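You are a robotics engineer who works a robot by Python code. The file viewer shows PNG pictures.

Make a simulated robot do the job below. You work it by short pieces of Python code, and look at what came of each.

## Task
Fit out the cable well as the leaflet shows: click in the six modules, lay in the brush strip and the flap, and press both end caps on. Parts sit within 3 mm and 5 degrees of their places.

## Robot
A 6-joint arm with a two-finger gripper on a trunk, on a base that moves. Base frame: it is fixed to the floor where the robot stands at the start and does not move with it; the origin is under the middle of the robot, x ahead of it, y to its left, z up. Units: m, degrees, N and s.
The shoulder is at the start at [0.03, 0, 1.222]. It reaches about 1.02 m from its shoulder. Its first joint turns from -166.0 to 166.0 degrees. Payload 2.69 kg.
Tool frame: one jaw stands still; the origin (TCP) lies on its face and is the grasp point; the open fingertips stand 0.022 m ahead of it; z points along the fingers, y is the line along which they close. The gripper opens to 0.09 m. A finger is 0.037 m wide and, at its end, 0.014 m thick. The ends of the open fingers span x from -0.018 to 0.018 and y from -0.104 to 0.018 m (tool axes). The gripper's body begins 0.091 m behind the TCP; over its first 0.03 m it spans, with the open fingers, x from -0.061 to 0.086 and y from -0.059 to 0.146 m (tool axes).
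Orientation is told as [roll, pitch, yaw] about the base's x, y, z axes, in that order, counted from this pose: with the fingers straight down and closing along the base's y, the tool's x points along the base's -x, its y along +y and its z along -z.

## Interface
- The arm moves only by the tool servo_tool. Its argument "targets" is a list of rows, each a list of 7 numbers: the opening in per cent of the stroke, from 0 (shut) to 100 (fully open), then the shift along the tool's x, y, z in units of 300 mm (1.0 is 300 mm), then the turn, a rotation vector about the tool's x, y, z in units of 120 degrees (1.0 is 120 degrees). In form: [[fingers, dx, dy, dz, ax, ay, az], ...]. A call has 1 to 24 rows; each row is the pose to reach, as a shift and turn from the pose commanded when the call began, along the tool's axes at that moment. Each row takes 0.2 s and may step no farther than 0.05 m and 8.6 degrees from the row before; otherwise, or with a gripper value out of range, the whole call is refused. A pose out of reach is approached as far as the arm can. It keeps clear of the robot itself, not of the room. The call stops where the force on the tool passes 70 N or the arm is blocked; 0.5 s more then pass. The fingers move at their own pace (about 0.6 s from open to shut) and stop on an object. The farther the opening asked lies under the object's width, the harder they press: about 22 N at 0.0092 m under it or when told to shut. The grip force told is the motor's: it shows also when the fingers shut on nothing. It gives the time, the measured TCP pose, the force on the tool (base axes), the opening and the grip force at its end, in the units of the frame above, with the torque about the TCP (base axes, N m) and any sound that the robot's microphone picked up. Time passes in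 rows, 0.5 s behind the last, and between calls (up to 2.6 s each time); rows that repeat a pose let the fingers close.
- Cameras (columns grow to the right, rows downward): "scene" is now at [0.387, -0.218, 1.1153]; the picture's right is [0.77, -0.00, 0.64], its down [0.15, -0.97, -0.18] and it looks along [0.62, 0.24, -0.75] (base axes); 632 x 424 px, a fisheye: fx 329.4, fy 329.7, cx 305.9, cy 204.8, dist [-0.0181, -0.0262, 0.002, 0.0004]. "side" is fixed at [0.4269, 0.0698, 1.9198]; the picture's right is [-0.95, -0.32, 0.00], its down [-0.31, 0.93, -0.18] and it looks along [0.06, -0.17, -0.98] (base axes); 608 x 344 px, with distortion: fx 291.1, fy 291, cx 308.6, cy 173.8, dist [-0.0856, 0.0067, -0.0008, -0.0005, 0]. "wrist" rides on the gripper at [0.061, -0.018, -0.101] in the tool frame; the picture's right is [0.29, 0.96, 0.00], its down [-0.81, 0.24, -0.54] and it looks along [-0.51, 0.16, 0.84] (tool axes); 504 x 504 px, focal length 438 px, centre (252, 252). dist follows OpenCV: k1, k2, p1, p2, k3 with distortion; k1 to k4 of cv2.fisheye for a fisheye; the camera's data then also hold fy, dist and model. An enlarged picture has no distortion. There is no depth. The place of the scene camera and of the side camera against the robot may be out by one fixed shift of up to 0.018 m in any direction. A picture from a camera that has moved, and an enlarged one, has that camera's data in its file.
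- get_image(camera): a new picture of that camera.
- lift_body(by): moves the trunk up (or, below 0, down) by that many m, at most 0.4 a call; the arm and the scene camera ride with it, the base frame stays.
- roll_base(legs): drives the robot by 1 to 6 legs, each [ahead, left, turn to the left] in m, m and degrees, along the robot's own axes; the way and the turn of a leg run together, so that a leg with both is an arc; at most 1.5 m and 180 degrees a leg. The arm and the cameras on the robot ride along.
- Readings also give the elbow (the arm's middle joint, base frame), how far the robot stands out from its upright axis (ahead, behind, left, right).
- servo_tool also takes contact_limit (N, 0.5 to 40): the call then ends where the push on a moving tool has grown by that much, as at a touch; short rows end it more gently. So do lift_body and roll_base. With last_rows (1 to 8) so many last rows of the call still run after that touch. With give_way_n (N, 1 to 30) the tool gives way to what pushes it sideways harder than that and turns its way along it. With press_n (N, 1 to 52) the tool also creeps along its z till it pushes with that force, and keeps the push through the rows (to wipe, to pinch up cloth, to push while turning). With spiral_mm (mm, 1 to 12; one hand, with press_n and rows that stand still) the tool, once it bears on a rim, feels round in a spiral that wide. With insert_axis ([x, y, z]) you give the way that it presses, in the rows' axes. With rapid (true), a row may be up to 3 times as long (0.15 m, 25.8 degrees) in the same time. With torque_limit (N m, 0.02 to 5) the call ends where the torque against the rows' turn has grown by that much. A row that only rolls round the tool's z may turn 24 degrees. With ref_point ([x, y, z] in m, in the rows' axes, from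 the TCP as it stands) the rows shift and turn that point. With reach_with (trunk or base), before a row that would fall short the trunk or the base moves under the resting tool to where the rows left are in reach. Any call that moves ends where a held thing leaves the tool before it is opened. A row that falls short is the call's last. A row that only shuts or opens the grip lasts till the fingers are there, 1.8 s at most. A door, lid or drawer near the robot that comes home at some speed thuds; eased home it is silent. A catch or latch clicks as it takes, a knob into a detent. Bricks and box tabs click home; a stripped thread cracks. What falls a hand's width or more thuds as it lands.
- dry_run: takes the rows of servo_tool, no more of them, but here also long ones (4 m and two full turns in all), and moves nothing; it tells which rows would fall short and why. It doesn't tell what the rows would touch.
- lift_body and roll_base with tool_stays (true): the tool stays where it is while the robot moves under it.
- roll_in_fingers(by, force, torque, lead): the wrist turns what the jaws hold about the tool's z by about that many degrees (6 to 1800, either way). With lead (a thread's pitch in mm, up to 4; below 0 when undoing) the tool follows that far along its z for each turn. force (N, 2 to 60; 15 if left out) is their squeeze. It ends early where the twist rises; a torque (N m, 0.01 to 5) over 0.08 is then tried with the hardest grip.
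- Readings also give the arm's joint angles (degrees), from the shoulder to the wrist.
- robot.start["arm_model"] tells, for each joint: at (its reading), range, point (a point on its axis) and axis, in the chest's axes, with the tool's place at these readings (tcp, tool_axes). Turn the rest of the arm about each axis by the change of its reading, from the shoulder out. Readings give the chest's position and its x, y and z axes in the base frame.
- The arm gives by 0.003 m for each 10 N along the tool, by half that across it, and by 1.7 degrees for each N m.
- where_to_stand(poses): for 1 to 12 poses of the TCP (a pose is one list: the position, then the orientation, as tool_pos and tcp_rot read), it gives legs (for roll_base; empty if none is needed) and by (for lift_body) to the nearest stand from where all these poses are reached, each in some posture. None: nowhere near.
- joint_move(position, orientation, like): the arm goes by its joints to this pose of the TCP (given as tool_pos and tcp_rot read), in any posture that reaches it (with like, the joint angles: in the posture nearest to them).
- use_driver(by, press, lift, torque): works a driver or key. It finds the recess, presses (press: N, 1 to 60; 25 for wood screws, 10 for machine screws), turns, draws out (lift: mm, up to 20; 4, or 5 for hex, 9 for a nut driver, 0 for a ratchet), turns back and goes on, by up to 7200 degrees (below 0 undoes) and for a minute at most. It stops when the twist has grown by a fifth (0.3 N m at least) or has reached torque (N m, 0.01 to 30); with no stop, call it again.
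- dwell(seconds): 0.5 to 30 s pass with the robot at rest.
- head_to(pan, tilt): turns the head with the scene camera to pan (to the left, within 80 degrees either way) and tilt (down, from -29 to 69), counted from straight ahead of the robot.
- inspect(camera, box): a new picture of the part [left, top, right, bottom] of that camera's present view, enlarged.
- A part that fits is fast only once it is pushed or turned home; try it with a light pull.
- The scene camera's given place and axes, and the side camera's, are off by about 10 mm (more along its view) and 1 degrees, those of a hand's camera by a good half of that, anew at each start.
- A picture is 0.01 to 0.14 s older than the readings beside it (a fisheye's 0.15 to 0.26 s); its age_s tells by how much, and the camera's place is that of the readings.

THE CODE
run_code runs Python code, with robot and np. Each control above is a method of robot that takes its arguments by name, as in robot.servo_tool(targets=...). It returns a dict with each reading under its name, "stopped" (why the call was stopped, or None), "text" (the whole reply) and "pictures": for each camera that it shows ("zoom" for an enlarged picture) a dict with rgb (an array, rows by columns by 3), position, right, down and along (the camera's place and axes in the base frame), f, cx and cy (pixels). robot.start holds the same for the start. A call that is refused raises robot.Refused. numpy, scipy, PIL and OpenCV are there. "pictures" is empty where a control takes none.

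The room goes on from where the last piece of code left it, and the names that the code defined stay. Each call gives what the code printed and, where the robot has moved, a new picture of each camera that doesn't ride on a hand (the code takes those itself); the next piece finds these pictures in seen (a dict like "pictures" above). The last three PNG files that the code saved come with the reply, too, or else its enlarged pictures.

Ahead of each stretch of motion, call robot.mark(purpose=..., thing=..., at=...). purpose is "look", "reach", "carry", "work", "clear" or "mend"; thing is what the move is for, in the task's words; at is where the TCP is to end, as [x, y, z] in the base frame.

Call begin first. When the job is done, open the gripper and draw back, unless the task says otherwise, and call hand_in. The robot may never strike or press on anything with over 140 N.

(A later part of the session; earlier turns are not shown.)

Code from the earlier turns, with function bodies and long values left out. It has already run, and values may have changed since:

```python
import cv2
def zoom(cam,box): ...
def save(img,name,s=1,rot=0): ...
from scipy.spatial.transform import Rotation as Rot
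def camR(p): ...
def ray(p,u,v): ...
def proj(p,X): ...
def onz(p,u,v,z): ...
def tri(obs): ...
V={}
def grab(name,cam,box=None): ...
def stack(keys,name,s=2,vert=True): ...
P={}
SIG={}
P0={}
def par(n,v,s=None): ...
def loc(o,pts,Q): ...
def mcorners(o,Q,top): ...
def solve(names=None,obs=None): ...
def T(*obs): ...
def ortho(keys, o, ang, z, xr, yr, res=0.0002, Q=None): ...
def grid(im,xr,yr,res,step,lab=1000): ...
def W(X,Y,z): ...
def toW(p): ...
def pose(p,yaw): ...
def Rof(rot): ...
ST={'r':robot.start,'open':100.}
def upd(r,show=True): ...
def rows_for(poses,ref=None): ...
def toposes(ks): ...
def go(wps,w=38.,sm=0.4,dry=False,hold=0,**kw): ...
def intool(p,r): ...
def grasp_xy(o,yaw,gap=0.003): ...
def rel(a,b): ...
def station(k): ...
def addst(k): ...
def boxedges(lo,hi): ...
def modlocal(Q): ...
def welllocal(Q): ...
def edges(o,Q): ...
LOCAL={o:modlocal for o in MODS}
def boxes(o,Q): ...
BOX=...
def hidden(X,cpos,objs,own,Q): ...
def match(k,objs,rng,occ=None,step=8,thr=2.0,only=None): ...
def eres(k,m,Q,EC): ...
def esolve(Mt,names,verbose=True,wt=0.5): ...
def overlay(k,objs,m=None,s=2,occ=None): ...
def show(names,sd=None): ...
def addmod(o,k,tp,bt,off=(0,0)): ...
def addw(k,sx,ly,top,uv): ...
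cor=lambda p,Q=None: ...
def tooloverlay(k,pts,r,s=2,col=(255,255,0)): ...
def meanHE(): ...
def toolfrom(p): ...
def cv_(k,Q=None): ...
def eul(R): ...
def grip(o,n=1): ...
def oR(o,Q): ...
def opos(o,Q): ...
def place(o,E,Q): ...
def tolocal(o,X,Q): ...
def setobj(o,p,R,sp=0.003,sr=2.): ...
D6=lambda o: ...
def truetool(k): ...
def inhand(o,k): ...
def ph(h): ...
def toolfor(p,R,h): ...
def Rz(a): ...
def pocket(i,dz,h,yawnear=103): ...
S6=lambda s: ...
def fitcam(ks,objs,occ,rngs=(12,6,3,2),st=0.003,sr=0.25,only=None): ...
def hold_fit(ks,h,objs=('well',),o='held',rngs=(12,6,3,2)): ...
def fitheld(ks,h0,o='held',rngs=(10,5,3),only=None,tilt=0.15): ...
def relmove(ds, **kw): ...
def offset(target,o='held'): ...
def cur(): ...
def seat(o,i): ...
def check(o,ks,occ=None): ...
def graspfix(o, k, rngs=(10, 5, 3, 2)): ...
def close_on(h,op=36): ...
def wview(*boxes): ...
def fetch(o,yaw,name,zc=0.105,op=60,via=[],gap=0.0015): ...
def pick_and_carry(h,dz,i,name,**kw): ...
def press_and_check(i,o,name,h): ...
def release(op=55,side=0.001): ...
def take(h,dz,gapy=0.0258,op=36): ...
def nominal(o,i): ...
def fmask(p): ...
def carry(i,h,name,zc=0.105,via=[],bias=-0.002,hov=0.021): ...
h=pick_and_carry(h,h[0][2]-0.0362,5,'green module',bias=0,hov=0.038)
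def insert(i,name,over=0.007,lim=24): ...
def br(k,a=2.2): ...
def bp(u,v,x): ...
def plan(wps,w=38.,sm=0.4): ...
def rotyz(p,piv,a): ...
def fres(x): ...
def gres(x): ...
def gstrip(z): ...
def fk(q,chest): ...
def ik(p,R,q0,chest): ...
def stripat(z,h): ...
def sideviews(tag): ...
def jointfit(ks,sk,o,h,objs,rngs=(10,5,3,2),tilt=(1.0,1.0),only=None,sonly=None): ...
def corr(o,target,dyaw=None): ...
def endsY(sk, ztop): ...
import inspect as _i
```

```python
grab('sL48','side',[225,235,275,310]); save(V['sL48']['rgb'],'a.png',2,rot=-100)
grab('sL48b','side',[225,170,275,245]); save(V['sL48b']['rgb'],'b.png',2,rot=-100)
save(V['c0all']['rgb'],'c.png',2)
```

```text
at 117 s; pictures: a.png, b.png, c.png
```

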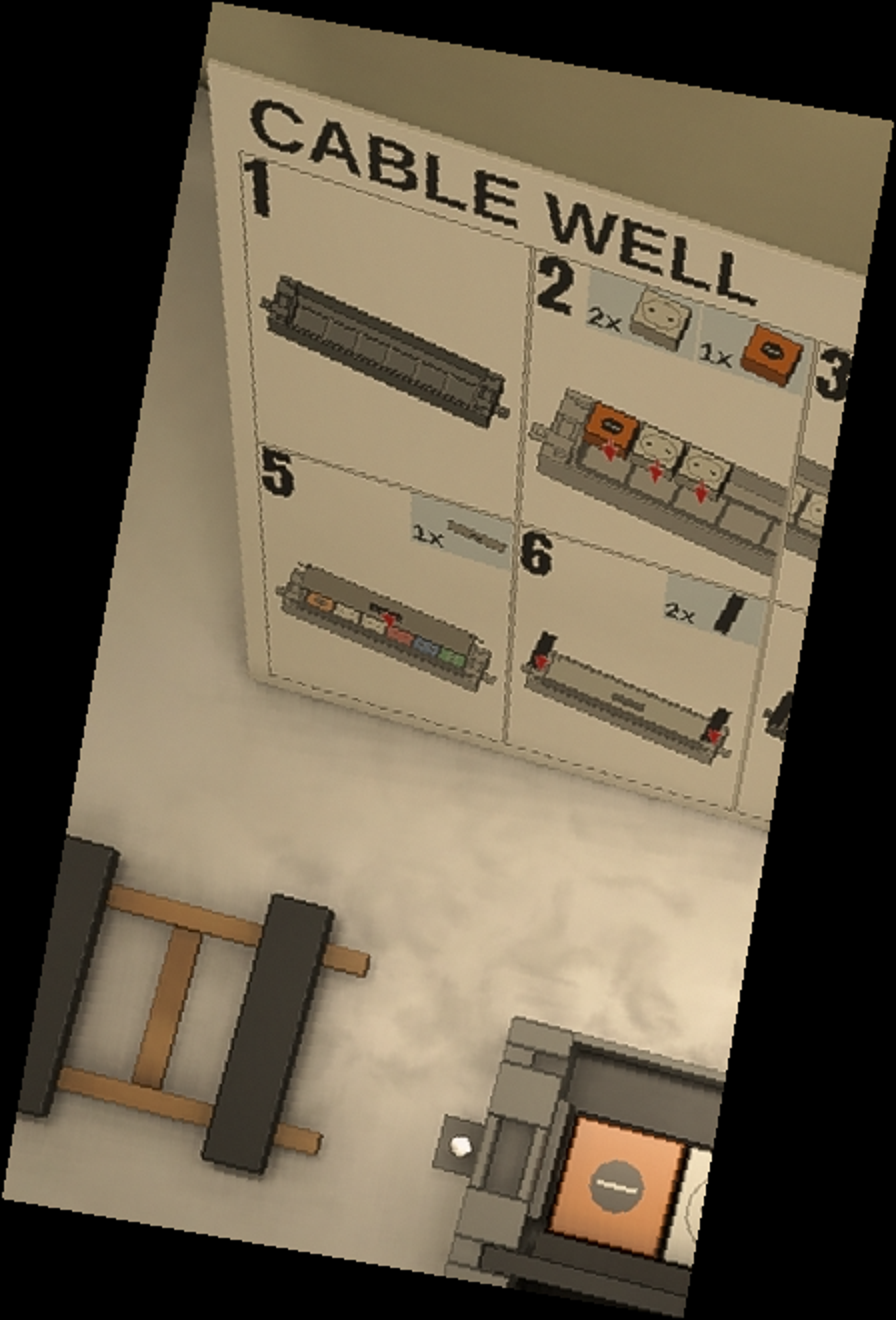

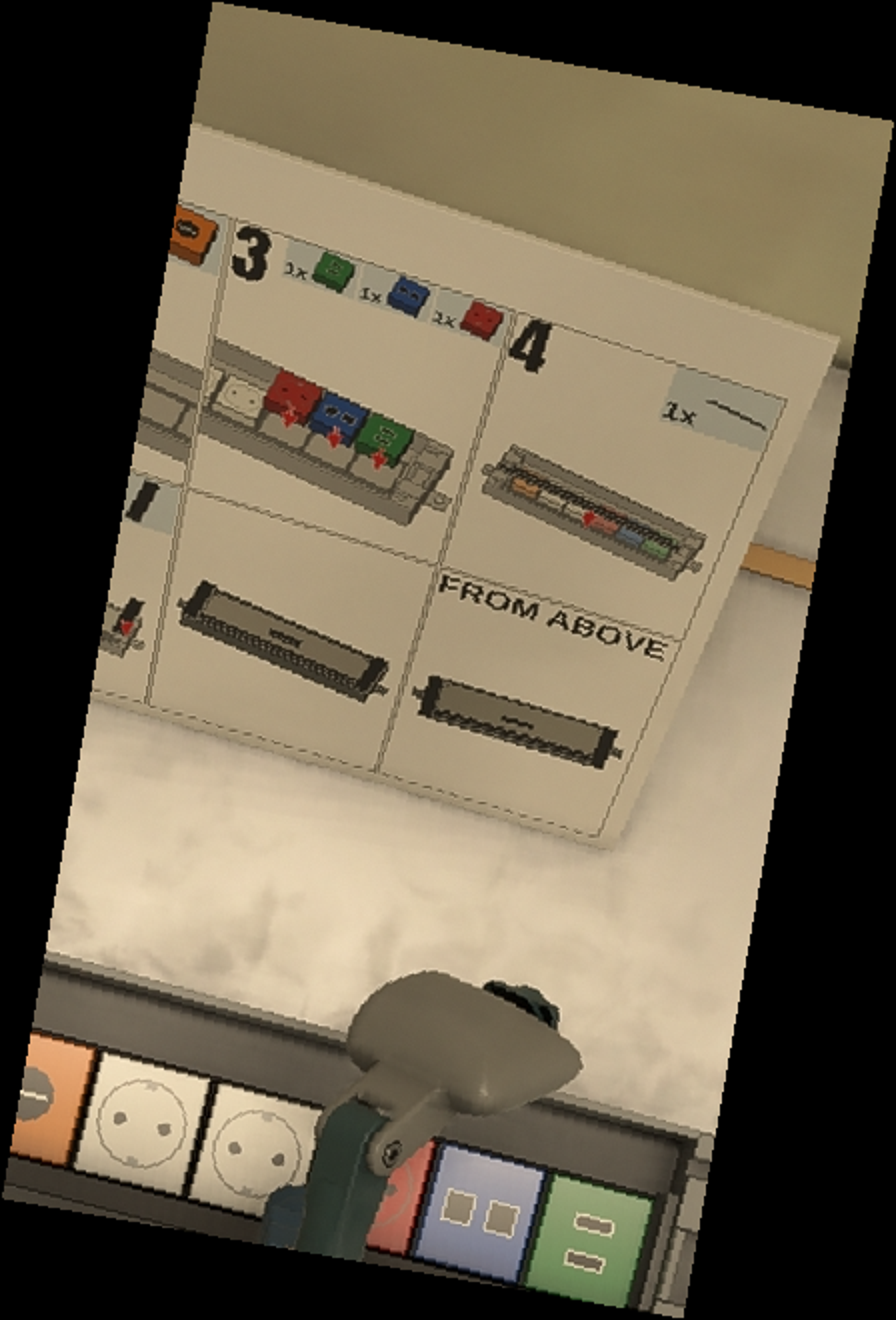

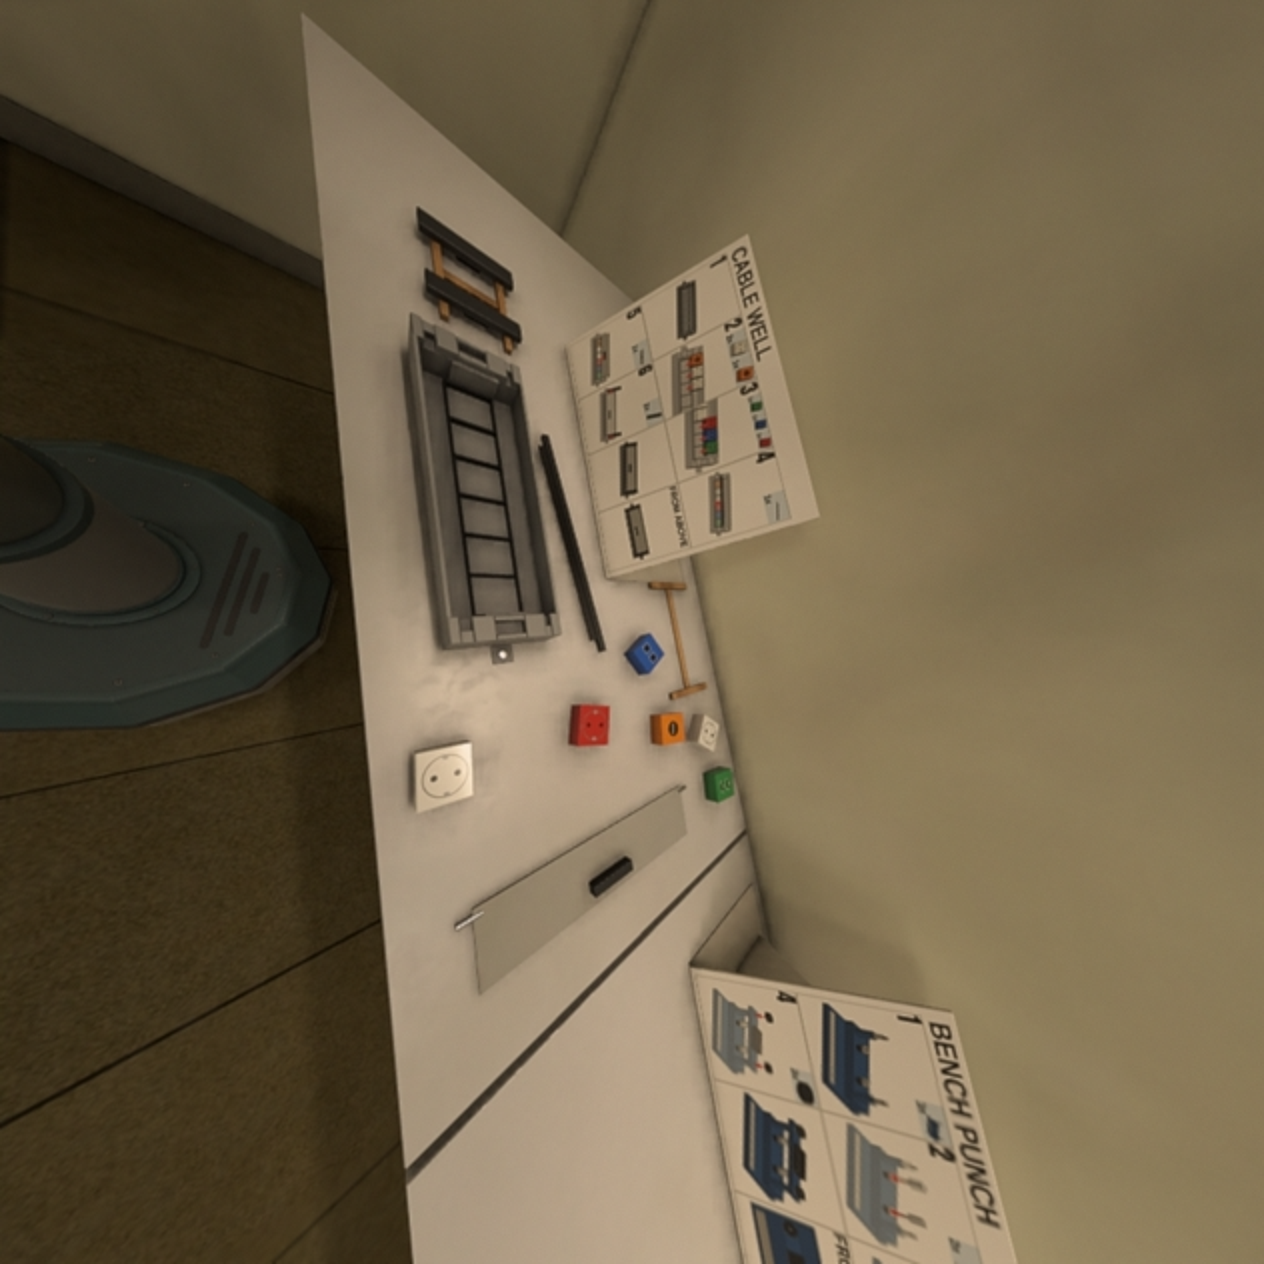

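```python
for n,v,s in [('fa',.068,.004),('fb',.007,.003),('fl',.1535,.002),('ft',.004,.001),('hx',-.044,.004),('hw',.006,.002),('hl',.030,.002),('hh',.016,.004)]: par(n,v,s)
FB=lambda Q:[((-Q['fa'],-Q['fl'],-Q['ft']/2),(Q['fb'],Q['fl'],Q['ft']/2)),((Q['hx']-Q['hw'],-Q['hl'],Q['ft']/2),(Q['hx']+Q['hw'],Q['hl'],Q['ft']/2+Q['hh']))]
FL=lambda Q:np.concatenate([boxedges(*b) for b in FB(Q)])
for o in ('flap','hf','flap_in'): BOX[o]=FB; LOCAL[o]=FL
setobj('flap',np.array([0.654,-0.391,P['zt']+0.003]),Rz(102),sp=0.01,sr=2); SIG['flap_z']=0.001; SIG['flap_rp']=np.radians(0.1); SIG['flap_rq']=np.radians(1)
addst('c48F')
ks=['s48F','c48F','c48G','c0F','c1F','w0F','c12F','w12F','w26F']
ims=[cv2.resize(overlay(k,['flap']),(640,640)) for k in ks]
save(np.vstack([np.hstack(ims[i:i+3]) for i in (0,3,6)]),'a.png')
```

```text
at 117 s; pictures: a.png
```

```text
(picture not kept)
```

```python
P['hh']=P0['hh']=0.014
fo=lambda o,i: (i in (1,3,5,7) or i>=12) if o in('flap','hf','flap_in') else True
FS=['fa','fl','hx','hw','hl','hh']
ks=['s48F','c48F','c48G','c0F','c1F','w0F','c12F','w12F','w26F']
for k in ks: addst(k)
for rng in (10,6,4,3):
    M={k:match(k,['flap'],rng,step=8,only=fo) for k in ks}
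    nm=D6('flap')+FS+S6('c48')+S6('c12')+S6('w12')+S6('w26')
    sd=esolve(M,nm)
show(D6('flap')+FS,sd); show(S6('c48')+S6('w12')+S6('w26'))
ims=[cv2.resize(overlay(k,['flap'],M[k]),(640,640),interpolation=cv2.INTER_AREA) for k in ks]
save(np.vstack([np.hstack(ims[i:i+3]) for i in (0,3,6)]),'a.png')
```

```text
{'s48F': (159, 0.21), 'c48F': (91, 0.2), 'c48G': (101, 0.25), 'c0F': (136, 0.38), 'c1F': (156, 1.05), 'w0F': (148, 0.39), 'c12F': (49, 0.19), 'w12F': (17, 0.15), 'w26F': (26, 0.12)}
{'s48F': (157, 0.19), 'c48F': (99, 0.13), 'c48G': (110, 0.2), 'c0F': (139, 0.4), 'c1F': (148, 1.05), 'w0F': (152, 0.45), 'c12F': (56, 0.13), 'w12F': (23, 0.18), 'w26F': (42, 0.1)}
{'s48F': (154, 0.19), 'c48F': (96, 0.11), 'c48G': (106, 0.15), 'c0F': (136, 0.4), 'c1F': (134, 1.15), 'w0F': (146, 0.38), 'c12F': (53, 0.07), 'w12F': (20, 0.14), 'w26F': (35, 0.07)}
{'s48F': (145, 0.16), 'c48F': (92, 0.1), 'c48G': (105, 0.16), 'c0F': (131, 0.4), 'c1F': (138, 1.07), 'w0F': (143, 0.34), 'c12F': (48, 0.06), 'w12F': (22, 0.17), 'w26F': (33, 0.07)}
flap_x 653.92±0.13 | flap_y -390.78±0.11 | flap_z 1.94±0.17 | flap_a 102.23±0.05 | flap_rp -0.04±0.05 | flap_rq -1.13±0.13 | fa 68.86±0.17 | fl 153.81±0.13 | hx -44.12±0.15 | hw 6.35±0.10 | hl 29.61±0.12 | hh 14.45±0.14
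c48_tx 0.16 | c48_ty 0.64 | c48_tz 0.04 | c48_rx -0.08 | c48_ry 0.00 | c48_rz 0.03 | w12_tx -0.05 | w12_ty -0.15 | w12_tz 0.01 | w12_rx 0.01 | w12_ry -0.00 | w12_rz -0.00 | w26_tx -0.33 | w26_ty 0.22 | w26_tz 0.11 | w26_rx -0.01 | w26_ry -0.02 | w26_rz 0.01
at 117 s; pictures: a.png
```

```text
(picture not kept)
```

```python
o=opos('flap',P); a=P['flap_a']
ims=[]
for k,s in (('w12F',-1),('w26F',-1),('c12F',1),('c1F',1),('s48F',1),('s48F',-1)):
  for s in ((s,) if k[0]=='s' else (1,-1)):
    yr=(0.138,0.174) if s>0 else (-0.174,-0.138); xr=(-0.012,0.012)
    im=ortho([k],o,a,P['zt']+0.003,xr,yr,0.00005)
    if im.mean()>20:
        im=grid(im,xr,yr,0.00005,0.002); cv2.putText(im,k+str(np.round(tolocal('flap',cv_(k)['position'],P)[0],3)),(30,460),0,0.6,(255,255,0),2); ims.append(im)
print(len(ims))
ims=[im[:480,:720] for im in ims]
while len(ims)%2: ims.append(ims[0]*0)
save(np.vstack([np.hstack(ims[i:i+2]) for i in range(0,len(ims),2)]),'a.png')
```

```text
7
at 117 s; pictures: a.png
```

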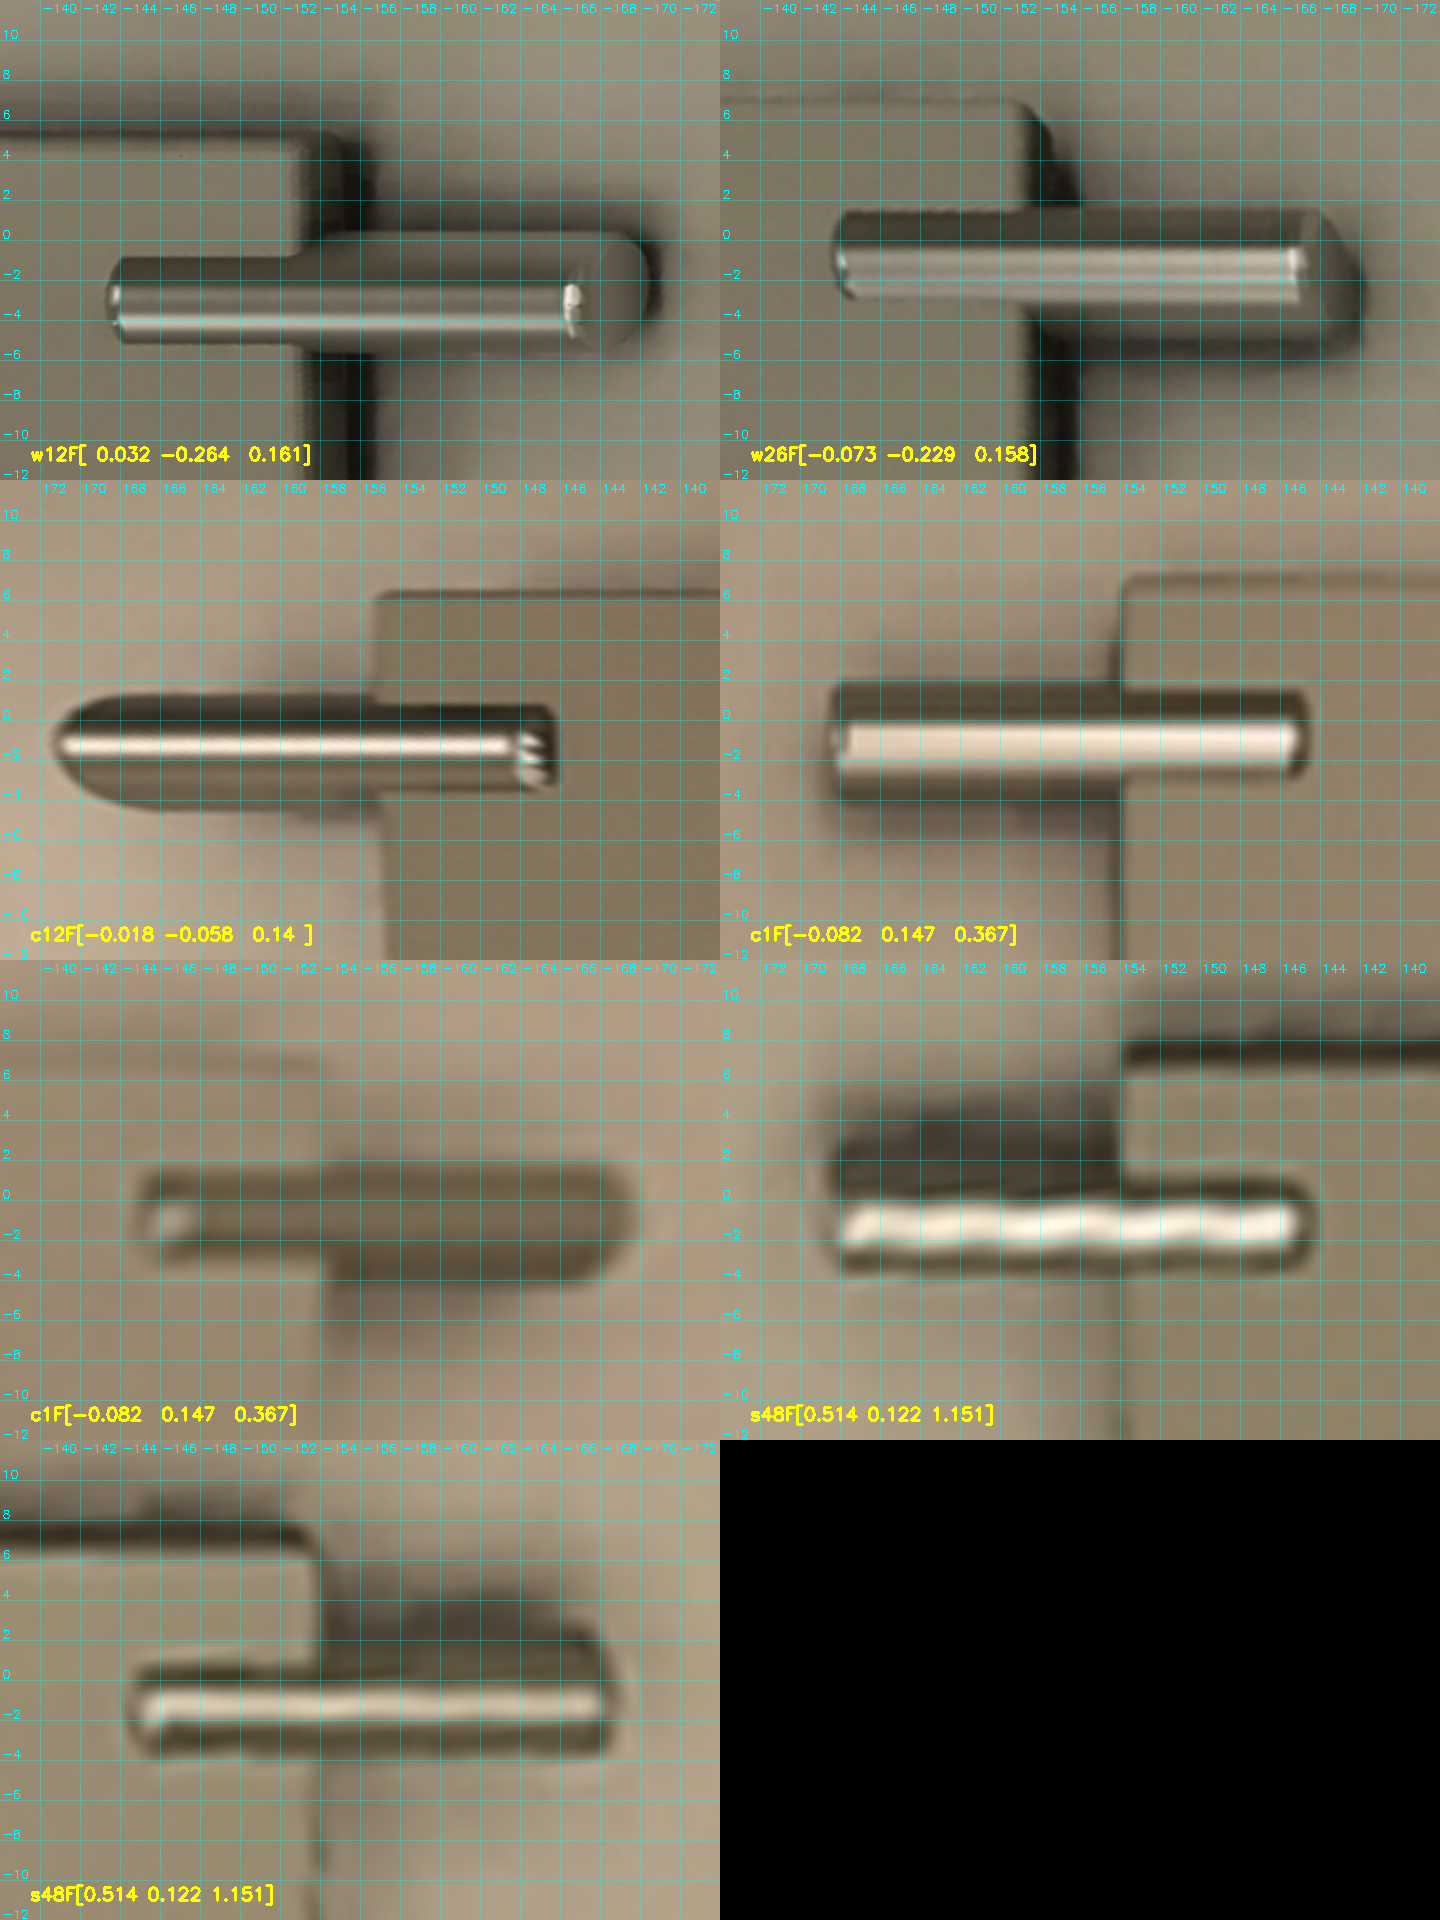

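```python
try: ph(h)
except Exception as e: print(e)
o=opos('flap',P)+oR('flap',P)@np.array([-0.0012,0,0]); o[2]=P['zt']+0.003
for n,v in dict(fa=.0678,fb=.0078,fl=.1538,ft=.004,hx=-.043,hw=.006,hl=.0298,hh=.014).items(): P[n]=P0[n]=v
setobj('flap',o,Rz(102.2)@Rot.from_euler('y',-0.85,degrees=True).as_matrix(),sp=0.003,sr=1); SIG['flap_z']=0.0005; SIG['flap_rp']=np.radians(0.1); SIG['flap_rq']=np.radians(0.2)
def flapgrasp():
    a=np.degrees(P['flap_a']); p=loc('flap',[(-0.0395,0,0.0262)],P)[0]; return p,(16,0,a-90)
pg,rg=flapgrasp(); print(pg,rg,toW(pg))
p0=cur()[0]
wps=[(p0+[0,0,0.045],None,None,0.15),(pg+[-0.01,0.03,0.075],(16,0,rg[2]-3),20,0.24),(pg+[0,0,0.028],rg,20,0.12)]
ks_=go(wps,dry=True)
print(ST['r']['joint angles'])
```

```text
in hand mm [ -2.22 -23.67  35.07] axes [[0.003, -1.0, -0.005], [-1.0, -0.003, 0.007], [-0.007, 0.005, -1.0]]
[ 0.6625 -0.4306  0.7771] (16, 0, np.float64(12.200000000000003)) [ 0.0921 -0.4866  0.0262]
18 rows; every row is in reach
[-51.9, 11.3, 0.0, 136.1, -26.1, 21.5, 152.4]
at 117 s; pictures: scene, side
```

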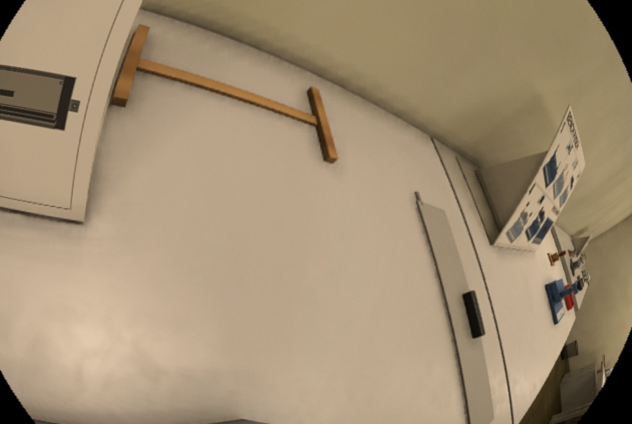

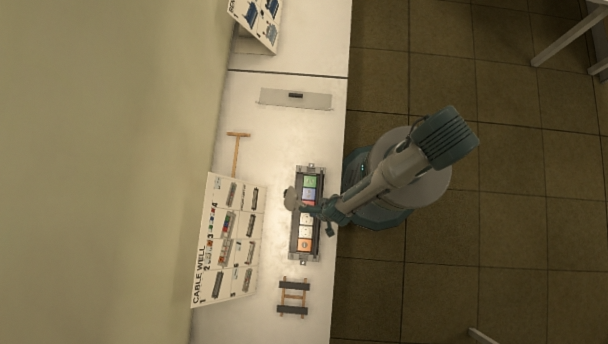

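```python
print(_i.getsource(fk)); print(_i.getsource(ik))
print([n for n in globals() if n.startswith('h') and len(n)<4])
for n in ('hs','h1','h2','hS'):
    if n in globals():
        try: ph(globals()[n])
        except Exception as e: print(n,e)
```

```text
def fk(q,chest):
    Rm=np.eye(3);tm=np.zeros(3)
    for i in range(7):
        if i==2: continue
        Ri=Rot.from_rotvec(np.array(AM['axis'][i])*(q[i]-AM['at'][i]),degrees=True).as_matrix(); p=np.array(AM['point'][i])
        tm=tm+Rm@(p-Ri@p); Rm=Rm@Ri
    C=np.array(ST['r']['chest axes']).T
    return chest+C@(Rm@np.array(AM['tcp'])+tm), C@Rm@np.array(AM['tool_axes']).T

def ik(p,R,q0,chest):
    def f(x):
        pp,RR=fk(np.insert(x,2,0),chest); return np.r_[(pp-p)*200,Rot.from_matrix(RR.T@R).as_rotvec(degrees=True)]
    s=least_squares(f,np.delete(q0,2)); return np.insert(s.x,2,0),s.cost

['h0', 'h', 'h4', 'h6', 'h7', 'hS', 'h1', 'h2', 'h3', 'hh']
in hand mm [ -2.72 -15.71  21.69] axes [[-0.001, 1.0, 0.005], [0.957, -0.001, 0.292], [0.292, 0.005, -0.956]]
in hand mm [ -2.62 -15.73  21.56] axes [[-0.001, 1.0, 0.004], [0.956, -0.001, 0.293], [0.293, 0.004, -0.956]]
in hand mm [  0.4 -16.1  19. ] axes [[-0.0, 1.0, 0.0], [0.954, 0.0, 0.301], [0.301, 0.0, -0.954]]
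at 117 s; pictures: none, as the robot has not moved
```

```python
def jpath(ks,every=3):
    q=np.array(ST['r']['joint angles'],float); ch=np.array(ST['r']['chest position']) if 'chest position' in ST['r'] else np.array(ST['r']['chest'])
    for i,(p,R,o) in enumerate(toposes(ks)):
        q,c=ik(p,R,q,ch)
        if i%every==0 or i==len(ks)-1: print(i,toW(p).round(3),q.round(0),round(c,3))
print([k for k in ST['r'].keys()])
jpath(ks_)
```

```text
['stopped', 'text', 'time_s', 'tool_pos', 'tcp_rot', 'wrist_force', 'mean force', 'torque', 'grip_width', 'gripper_force', 'joint angles', 'elbow', "joints allow a turn about the tool's z of", 'trunk travel left (down, up)', 'robot x, y, heading', 'stands out', 'chest position', 'chest axes', 'head pan, tilt', 'pictures']
0 [-0.03  -0.002  0.075] [-52.  10.   0. 136. -25.  22. 151.] 0.0
3 [-0.016 -0.054  0.111] [-41.   3.   0. 137. -10.  24. 117.] 0.0
6 [ 0.014 -0.169  0.108] [-16.   4.   0. 138.  19.  26.  46.] 0.0
9 [ 0.044 -0.284  0.105] [  4.  11.   0. 128.  25.  38.   0.] 0.0
12 [ 0.075 -0.399  0.103] [ 16.  23.   0. 111.  20.  52. -27.] 0.0
15 [ 0.091 -0.474  0.072] [ 21.  33.   0.  99.  16.  58. -42.] 0.0
17 [ 0.092 -0.487  0.054] [ 22.  35.   0.  98.  16.  57. -44.] 0.0
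at 117 s; pictures: none, as the robot has not moved
```

```python
robot.mark(purpose='reach',thing='flap',at=[float(x) for x in pg])
wps=[(p0+[0,0,0.045],None,None,0.15),(pg+[-0.01,0.03,0.07],(16,0,rg[2]-3),20,0.2),(pg+[0,0,0.024],rg,20,0.1)]
go(wps)
ks=wview([130,120,400,390])
save(np.hstack([overlay(k,['flap']) for k in ks]),'a.png')
```

```text
t 122.4 pos [0.6609, -0.4348, 0.7987] rot [16.5, 0.3, 12.1] F [-0.1, 0.3, -0.2] T [-0.01, -0.02, -0.03] w 0.0209 0.1 stop None j [22.6, 35.3, 0.0, 98.5, 16.1, 56.6, -44.4]
  >> ["joints allow a turn about the tool's z of: [210.0, -120.0]"]
at 122 s; pictures: scene, side
```

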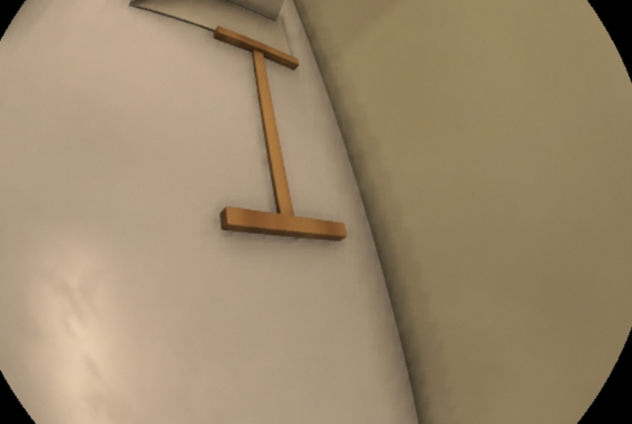

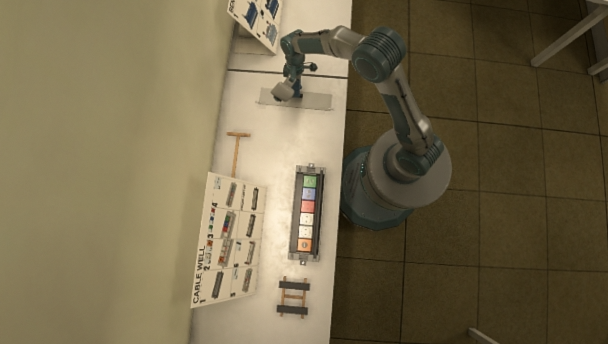

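View a.png

```text
The path a.png is not an absolute path, it should start with `/`. Maybe you meant /a.png?
```

```python
M=fitcam(ks,['flap'],['flap'],rngs=(8,4,2),only=fo)
save(np.hstack([overlay(k,['flap'],M[k]) for k in ks]),'a.png')
pt,Rt=truetool(ks[0]); print(tolocal('flap',pt,P)*1000,eul(Rt),tolocal('flap',pg,P)*1000, tolocal('flap',cur()[0],P)*1000)
```

```text
{'w48': (79, 0.25), 'w48z': (64, 0.28)}
w48_tx -0.33±0.47 | w48_ty -0.52±0.52 | w48_tz -1.40±0.62 | w48_rx 0.00±0.17 | w48_ry 0.10±0.17 | w48_rz 0.04±0.14
[[-43.9251   2.7833  46.5822]] [16.5378  0.2036 12.1835] [[-39.1515   0.      23.7834]] [[-42.9394   2.0776  45.6426]]
at 122 s; pictures: none, as the robot has not moved
```

```python
save(np.hstack([overlay(k,['flap'],M[k]) for k in ks]),'b.png')
```

```text
at 122 s; pictures: none, as the robot has not moved
```

```python
save(np.hstack([overlay(k,['flap'],M[k]) for k in ks]),'b.png',0.9)
```

```text
at 122 s; pictures: b.png
```

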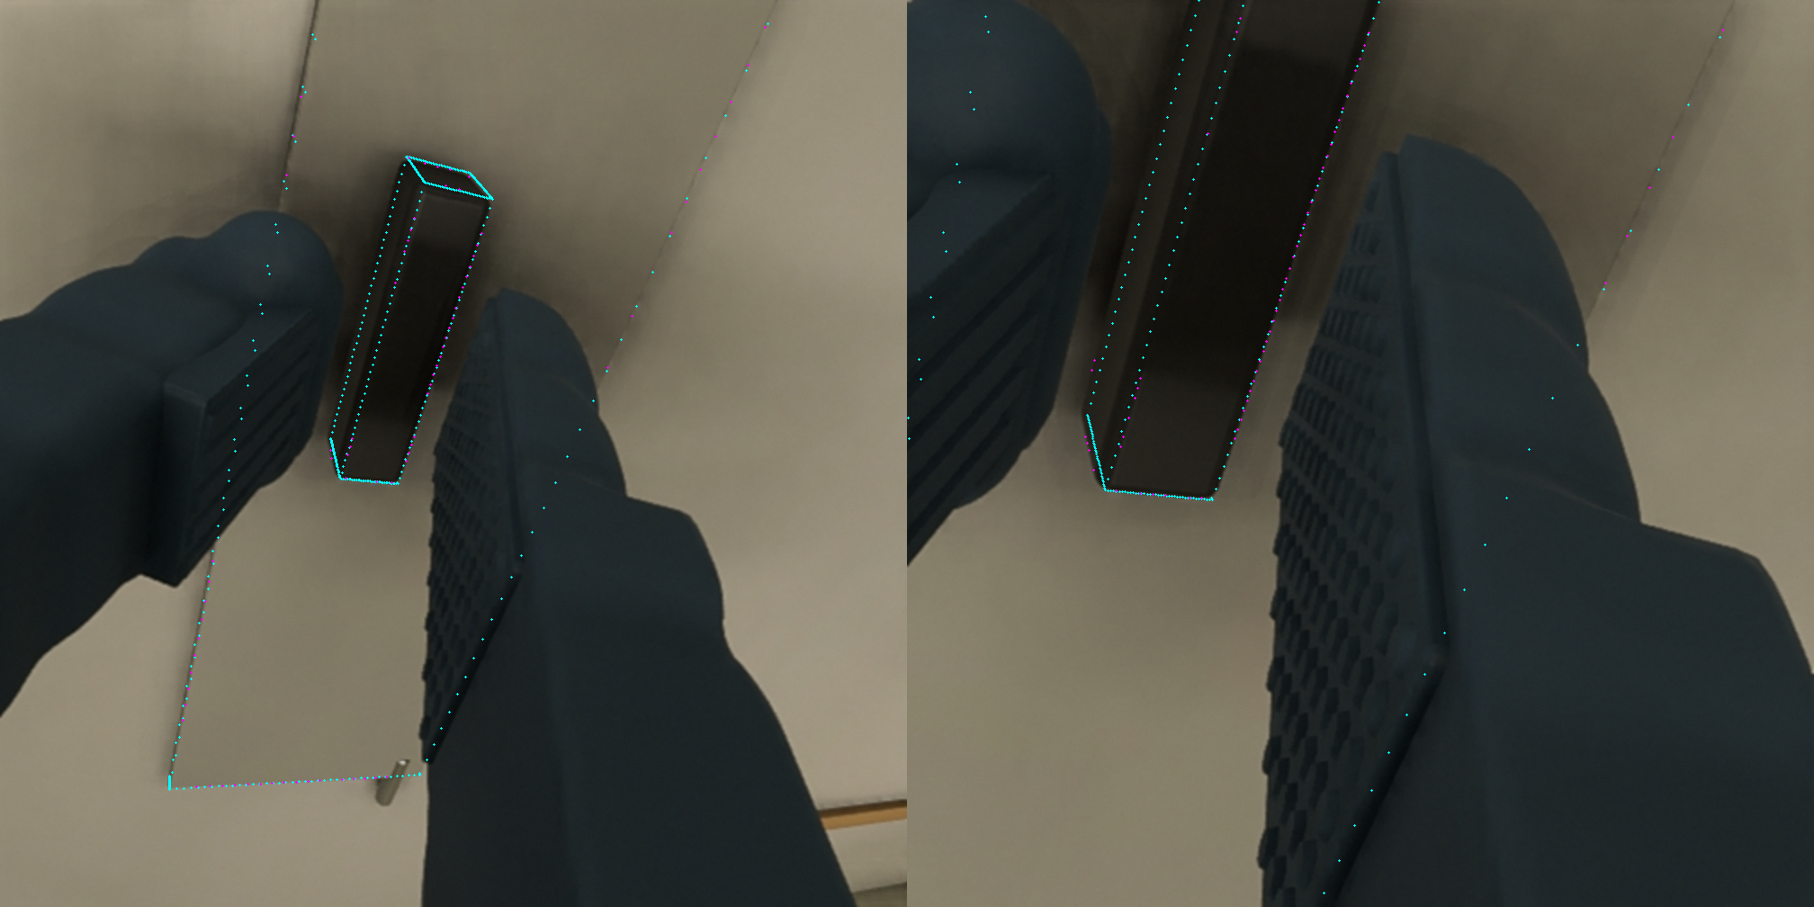

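```python
c=cv_(ks[0]); pt,Rt=truetool(ks[0])
im=br(ks[0],1.6).copy(); im=cv2.resize(im,(1008,1008))
for lean,col in ((16,(0,255,0)),(22,(255,255,0)),(10,(255,0,0))):
    Rg=Rof((lean,0,rg[2]))
    for X in [(0,-.168,0),(0,-.154,0),(-.003,-.168,0),(-.068,-.154,.002),(-.02,-.154,0.002),(0,-.168,-0.015)]:
        t=Rg.T@(place('flap',np.array(X),P)-pg); u=proj(c,pt+Rt@t)[0]*2; cv2.circle(im,(int(u[0]),int(u[1])),3,col,-1)
save(im,'a.png')
```

```text
at 122 s; pictures: a.png
```

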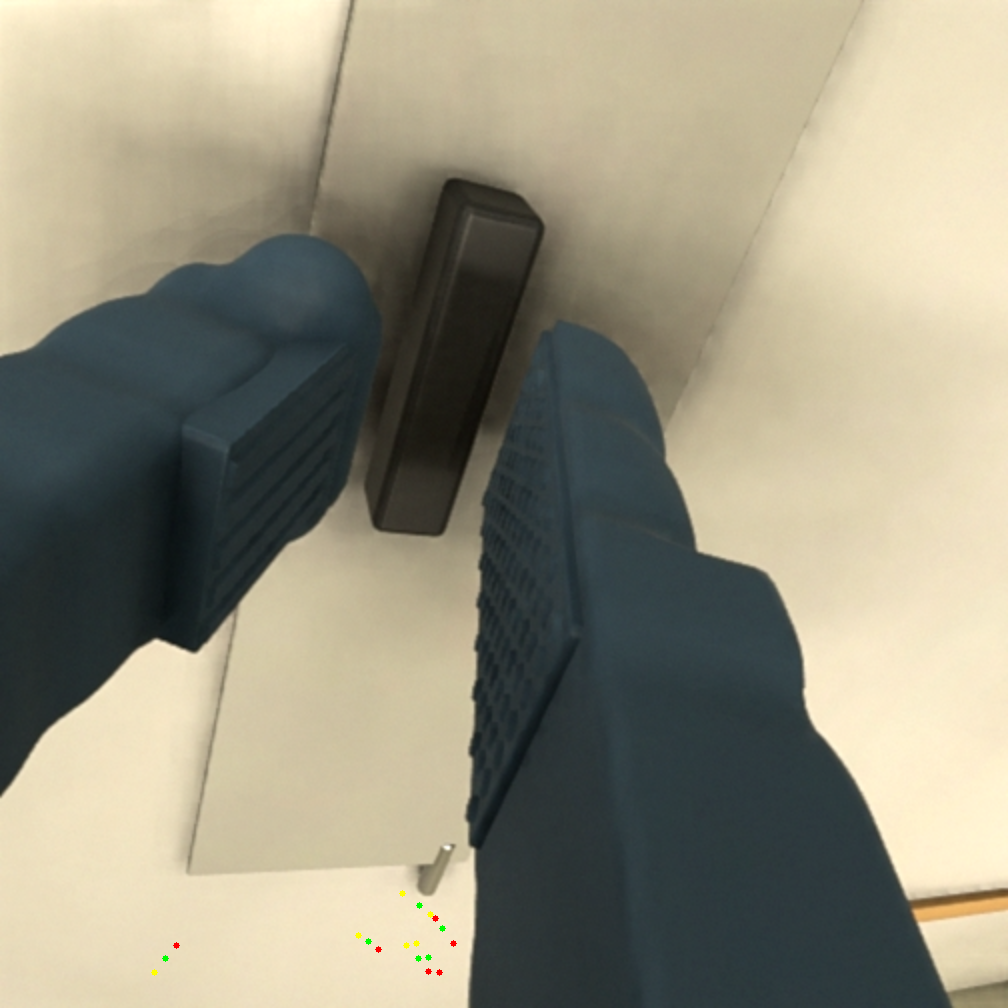

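```python
d=pg-truetool(ks[0])[0]; print(d)
dl=np.array([d[0],d[1],0]); dz=np.array([0,0,d[2]])
r=relmove([(dl*0.7+dz*0.2,None),(dl+dz*0.45,None),(dl+dz*0.75,None),(dl+dz,None)],contact_limit=4)
ks=wview([130,120,400,390])
M=fitcam(ks,['flap'],['flap'],rngs=(6,4,2),only=fo)
pt,Rt=truetool(ks[0]); print(tolocal('flap',pt,P)*1000,eul(Rt))
save(np.hstack([overlay(k,['flap'],M[k]) for k in ks]),'b.png',0.9)
```

```text
[ 0.0016  0.0056 -0.0227]
t 124.2 pos [0.6646, -0.4256, 0.7767] rot [16.4, 0.3, 12.1] F [0.7, 0.0, 1.0] T [-0.05, -0.02, -0.02] w 0.0209 0.0 stop stopped in row 4: the force on the tool changed by as much as was asked; the commanded pose now lies on the row's line, as far along as the tool got j [21.7, 37.1, 0.0, 99.3, 16.8, 53.9, -44.6]
  >> ["joints allow a turn about the tool's z of: [210.0, -120.0]", "stopped in row 4: the force on the tool changed by as much as was asked; the commanded pose now lies on the row's line, as far along as the tool got"]
{'w49': (99, 0.17), 'w49z': (57, 0.07)}
w49_tx 0.68±0.40 | w49_ty -0.10±0.34 | w49_tz -1.31±0.40 | w49_rx -0.18±0.13 | w49_ry -0.20±0.17 | w49_rz -0.07±0.13
[[-35.3975  -1.6451  23.6721]] [16.091  -0.001  12.0977]
at 124 s; pictures: scene, side, b.png
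```

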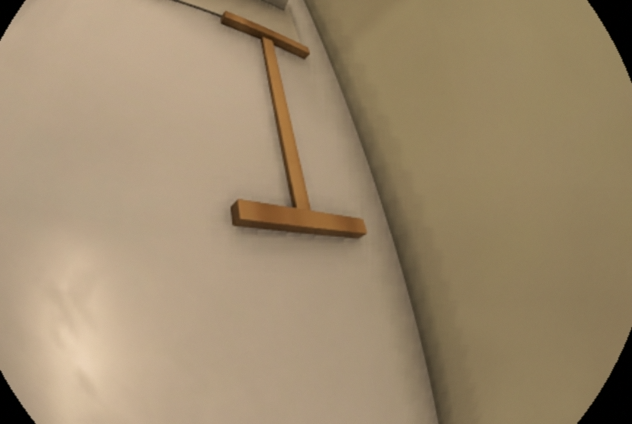

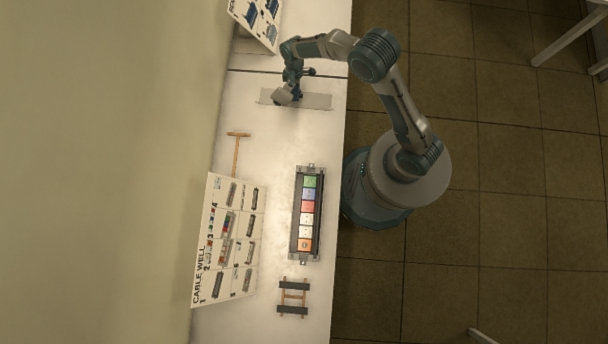

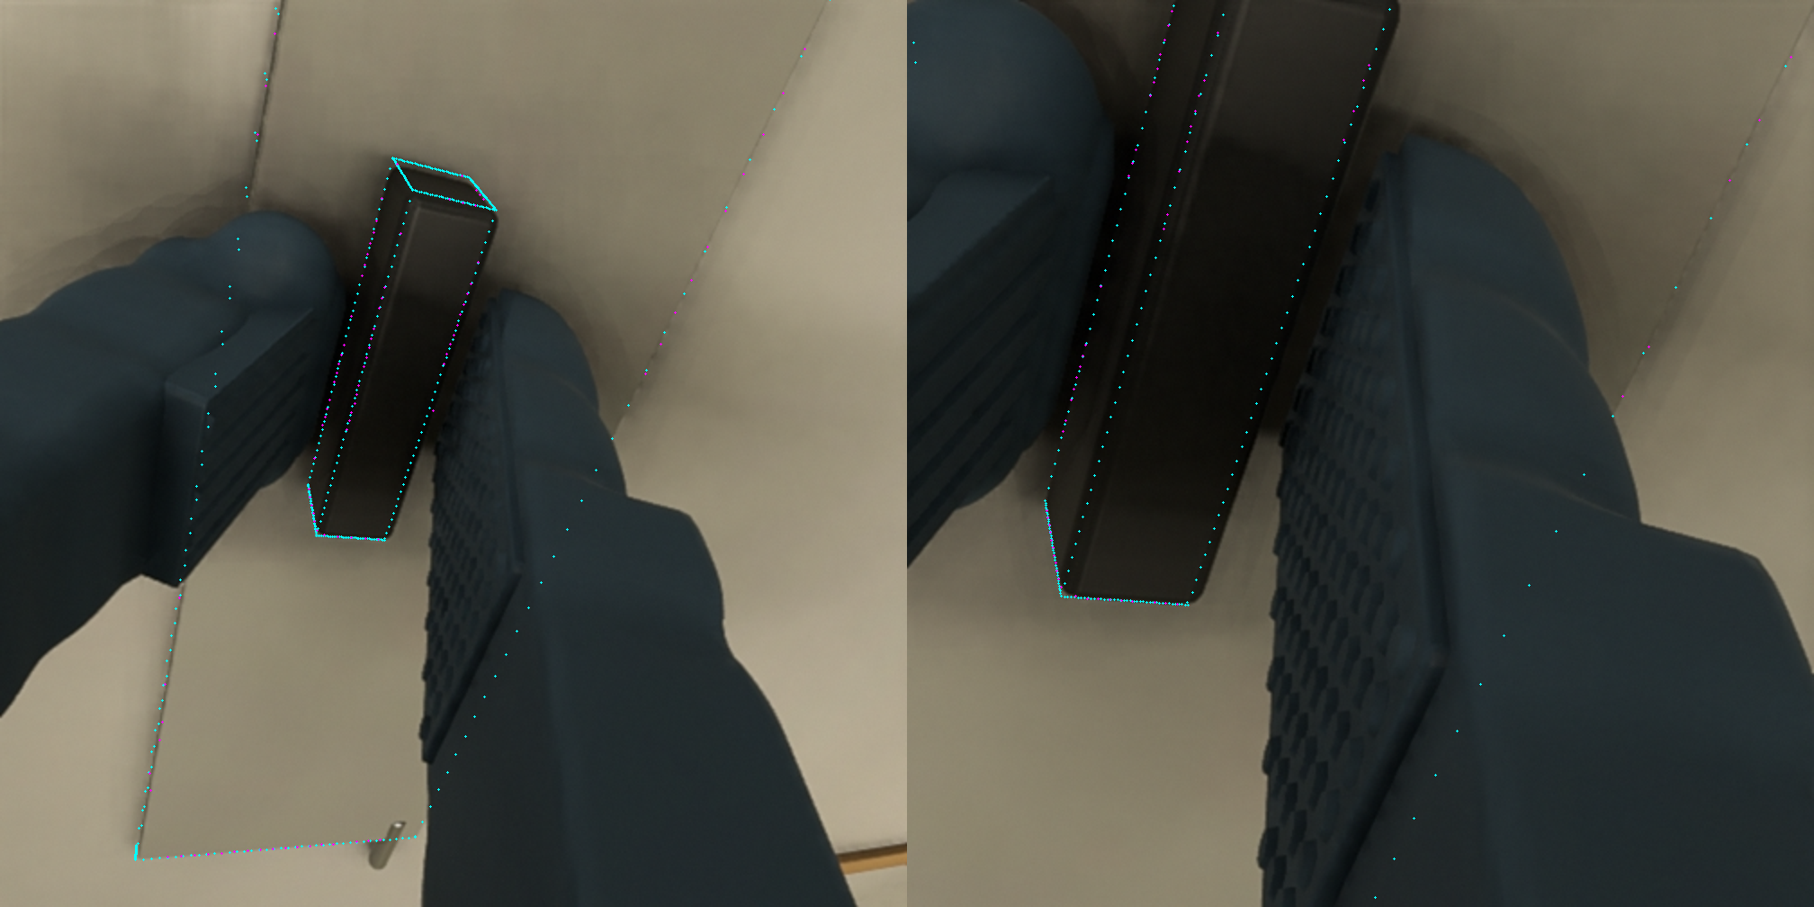

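```python
Rf=oR('flap',P); d=Rf@np.array([-0.0032,0.0008,0]); d[2]=0.0001
r=relmove([(d,None)])
r=grip(0)
ks=wview([130,120,400,390])
h0=inhand('flap',ks[0]); ph(h0)
hF,M=fitheld(ks,h0,o='hf',rngs=(10,5,3),only=fo,tilt=3)
print(Rot.from_matrix(oR('hf',P)).as_euler('xyz',degrees=True),opos('hf',P)-opos('flap',P))
save(np.hstack([overlay(k,['hf'],M[k]) for k in ks]),'b.png',0.9)
```

```text
t 124.7 pos [0.6644, -0.4285, 0.7771] rot [16.5, 0.3, 12.1] F [0.4, 0.8, 3.3] T [-0.04, -0.05, 0.06] w 0.0196 0.1 stop None j [22.0, 37.3, 0.0, 99.2, 16.8, 54.0, -44.9]
  >> ["joints allow a turn about the tool's z of: [210.0, -120.0]"]
t 125.3 pos [0.6634, -0.4292, 0.7763] rot [16.5, 0.3, 12.2] F [0.1, 0.6, 1.3] T [-0.01, 0.01, 0.05] w 0.014 22.2 stop None j [22.0, 37.3, 0.0, 99.1, 16.8, 54.0, -44.9]
  >> ['mean force: [-0.15, 0.86, 1.99]', "joints allow a turn about the tool's z of: [210.0, -120.0]"]
in hand mm [ 0.59 31.06 33.24] axes [[-0.0, 1.0, 0.002], [0.963, -0.001, 0.268], [0.268, 0.002, -0.963]]
{'w50': (107, 0.24), 'w50z': (80, 0.29)}
in hand mm [ 1.06 31.27 32.91] axes [[0.001, 1.0, 0.0], [0.959, -0.001, 0.282], [0.282, -0.0, -0.959]]
[  0.1108  -0.0093 102.2679] [-0.0005  0.      0.0004]
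at 125 s; pictures: scene, side, b.png
```

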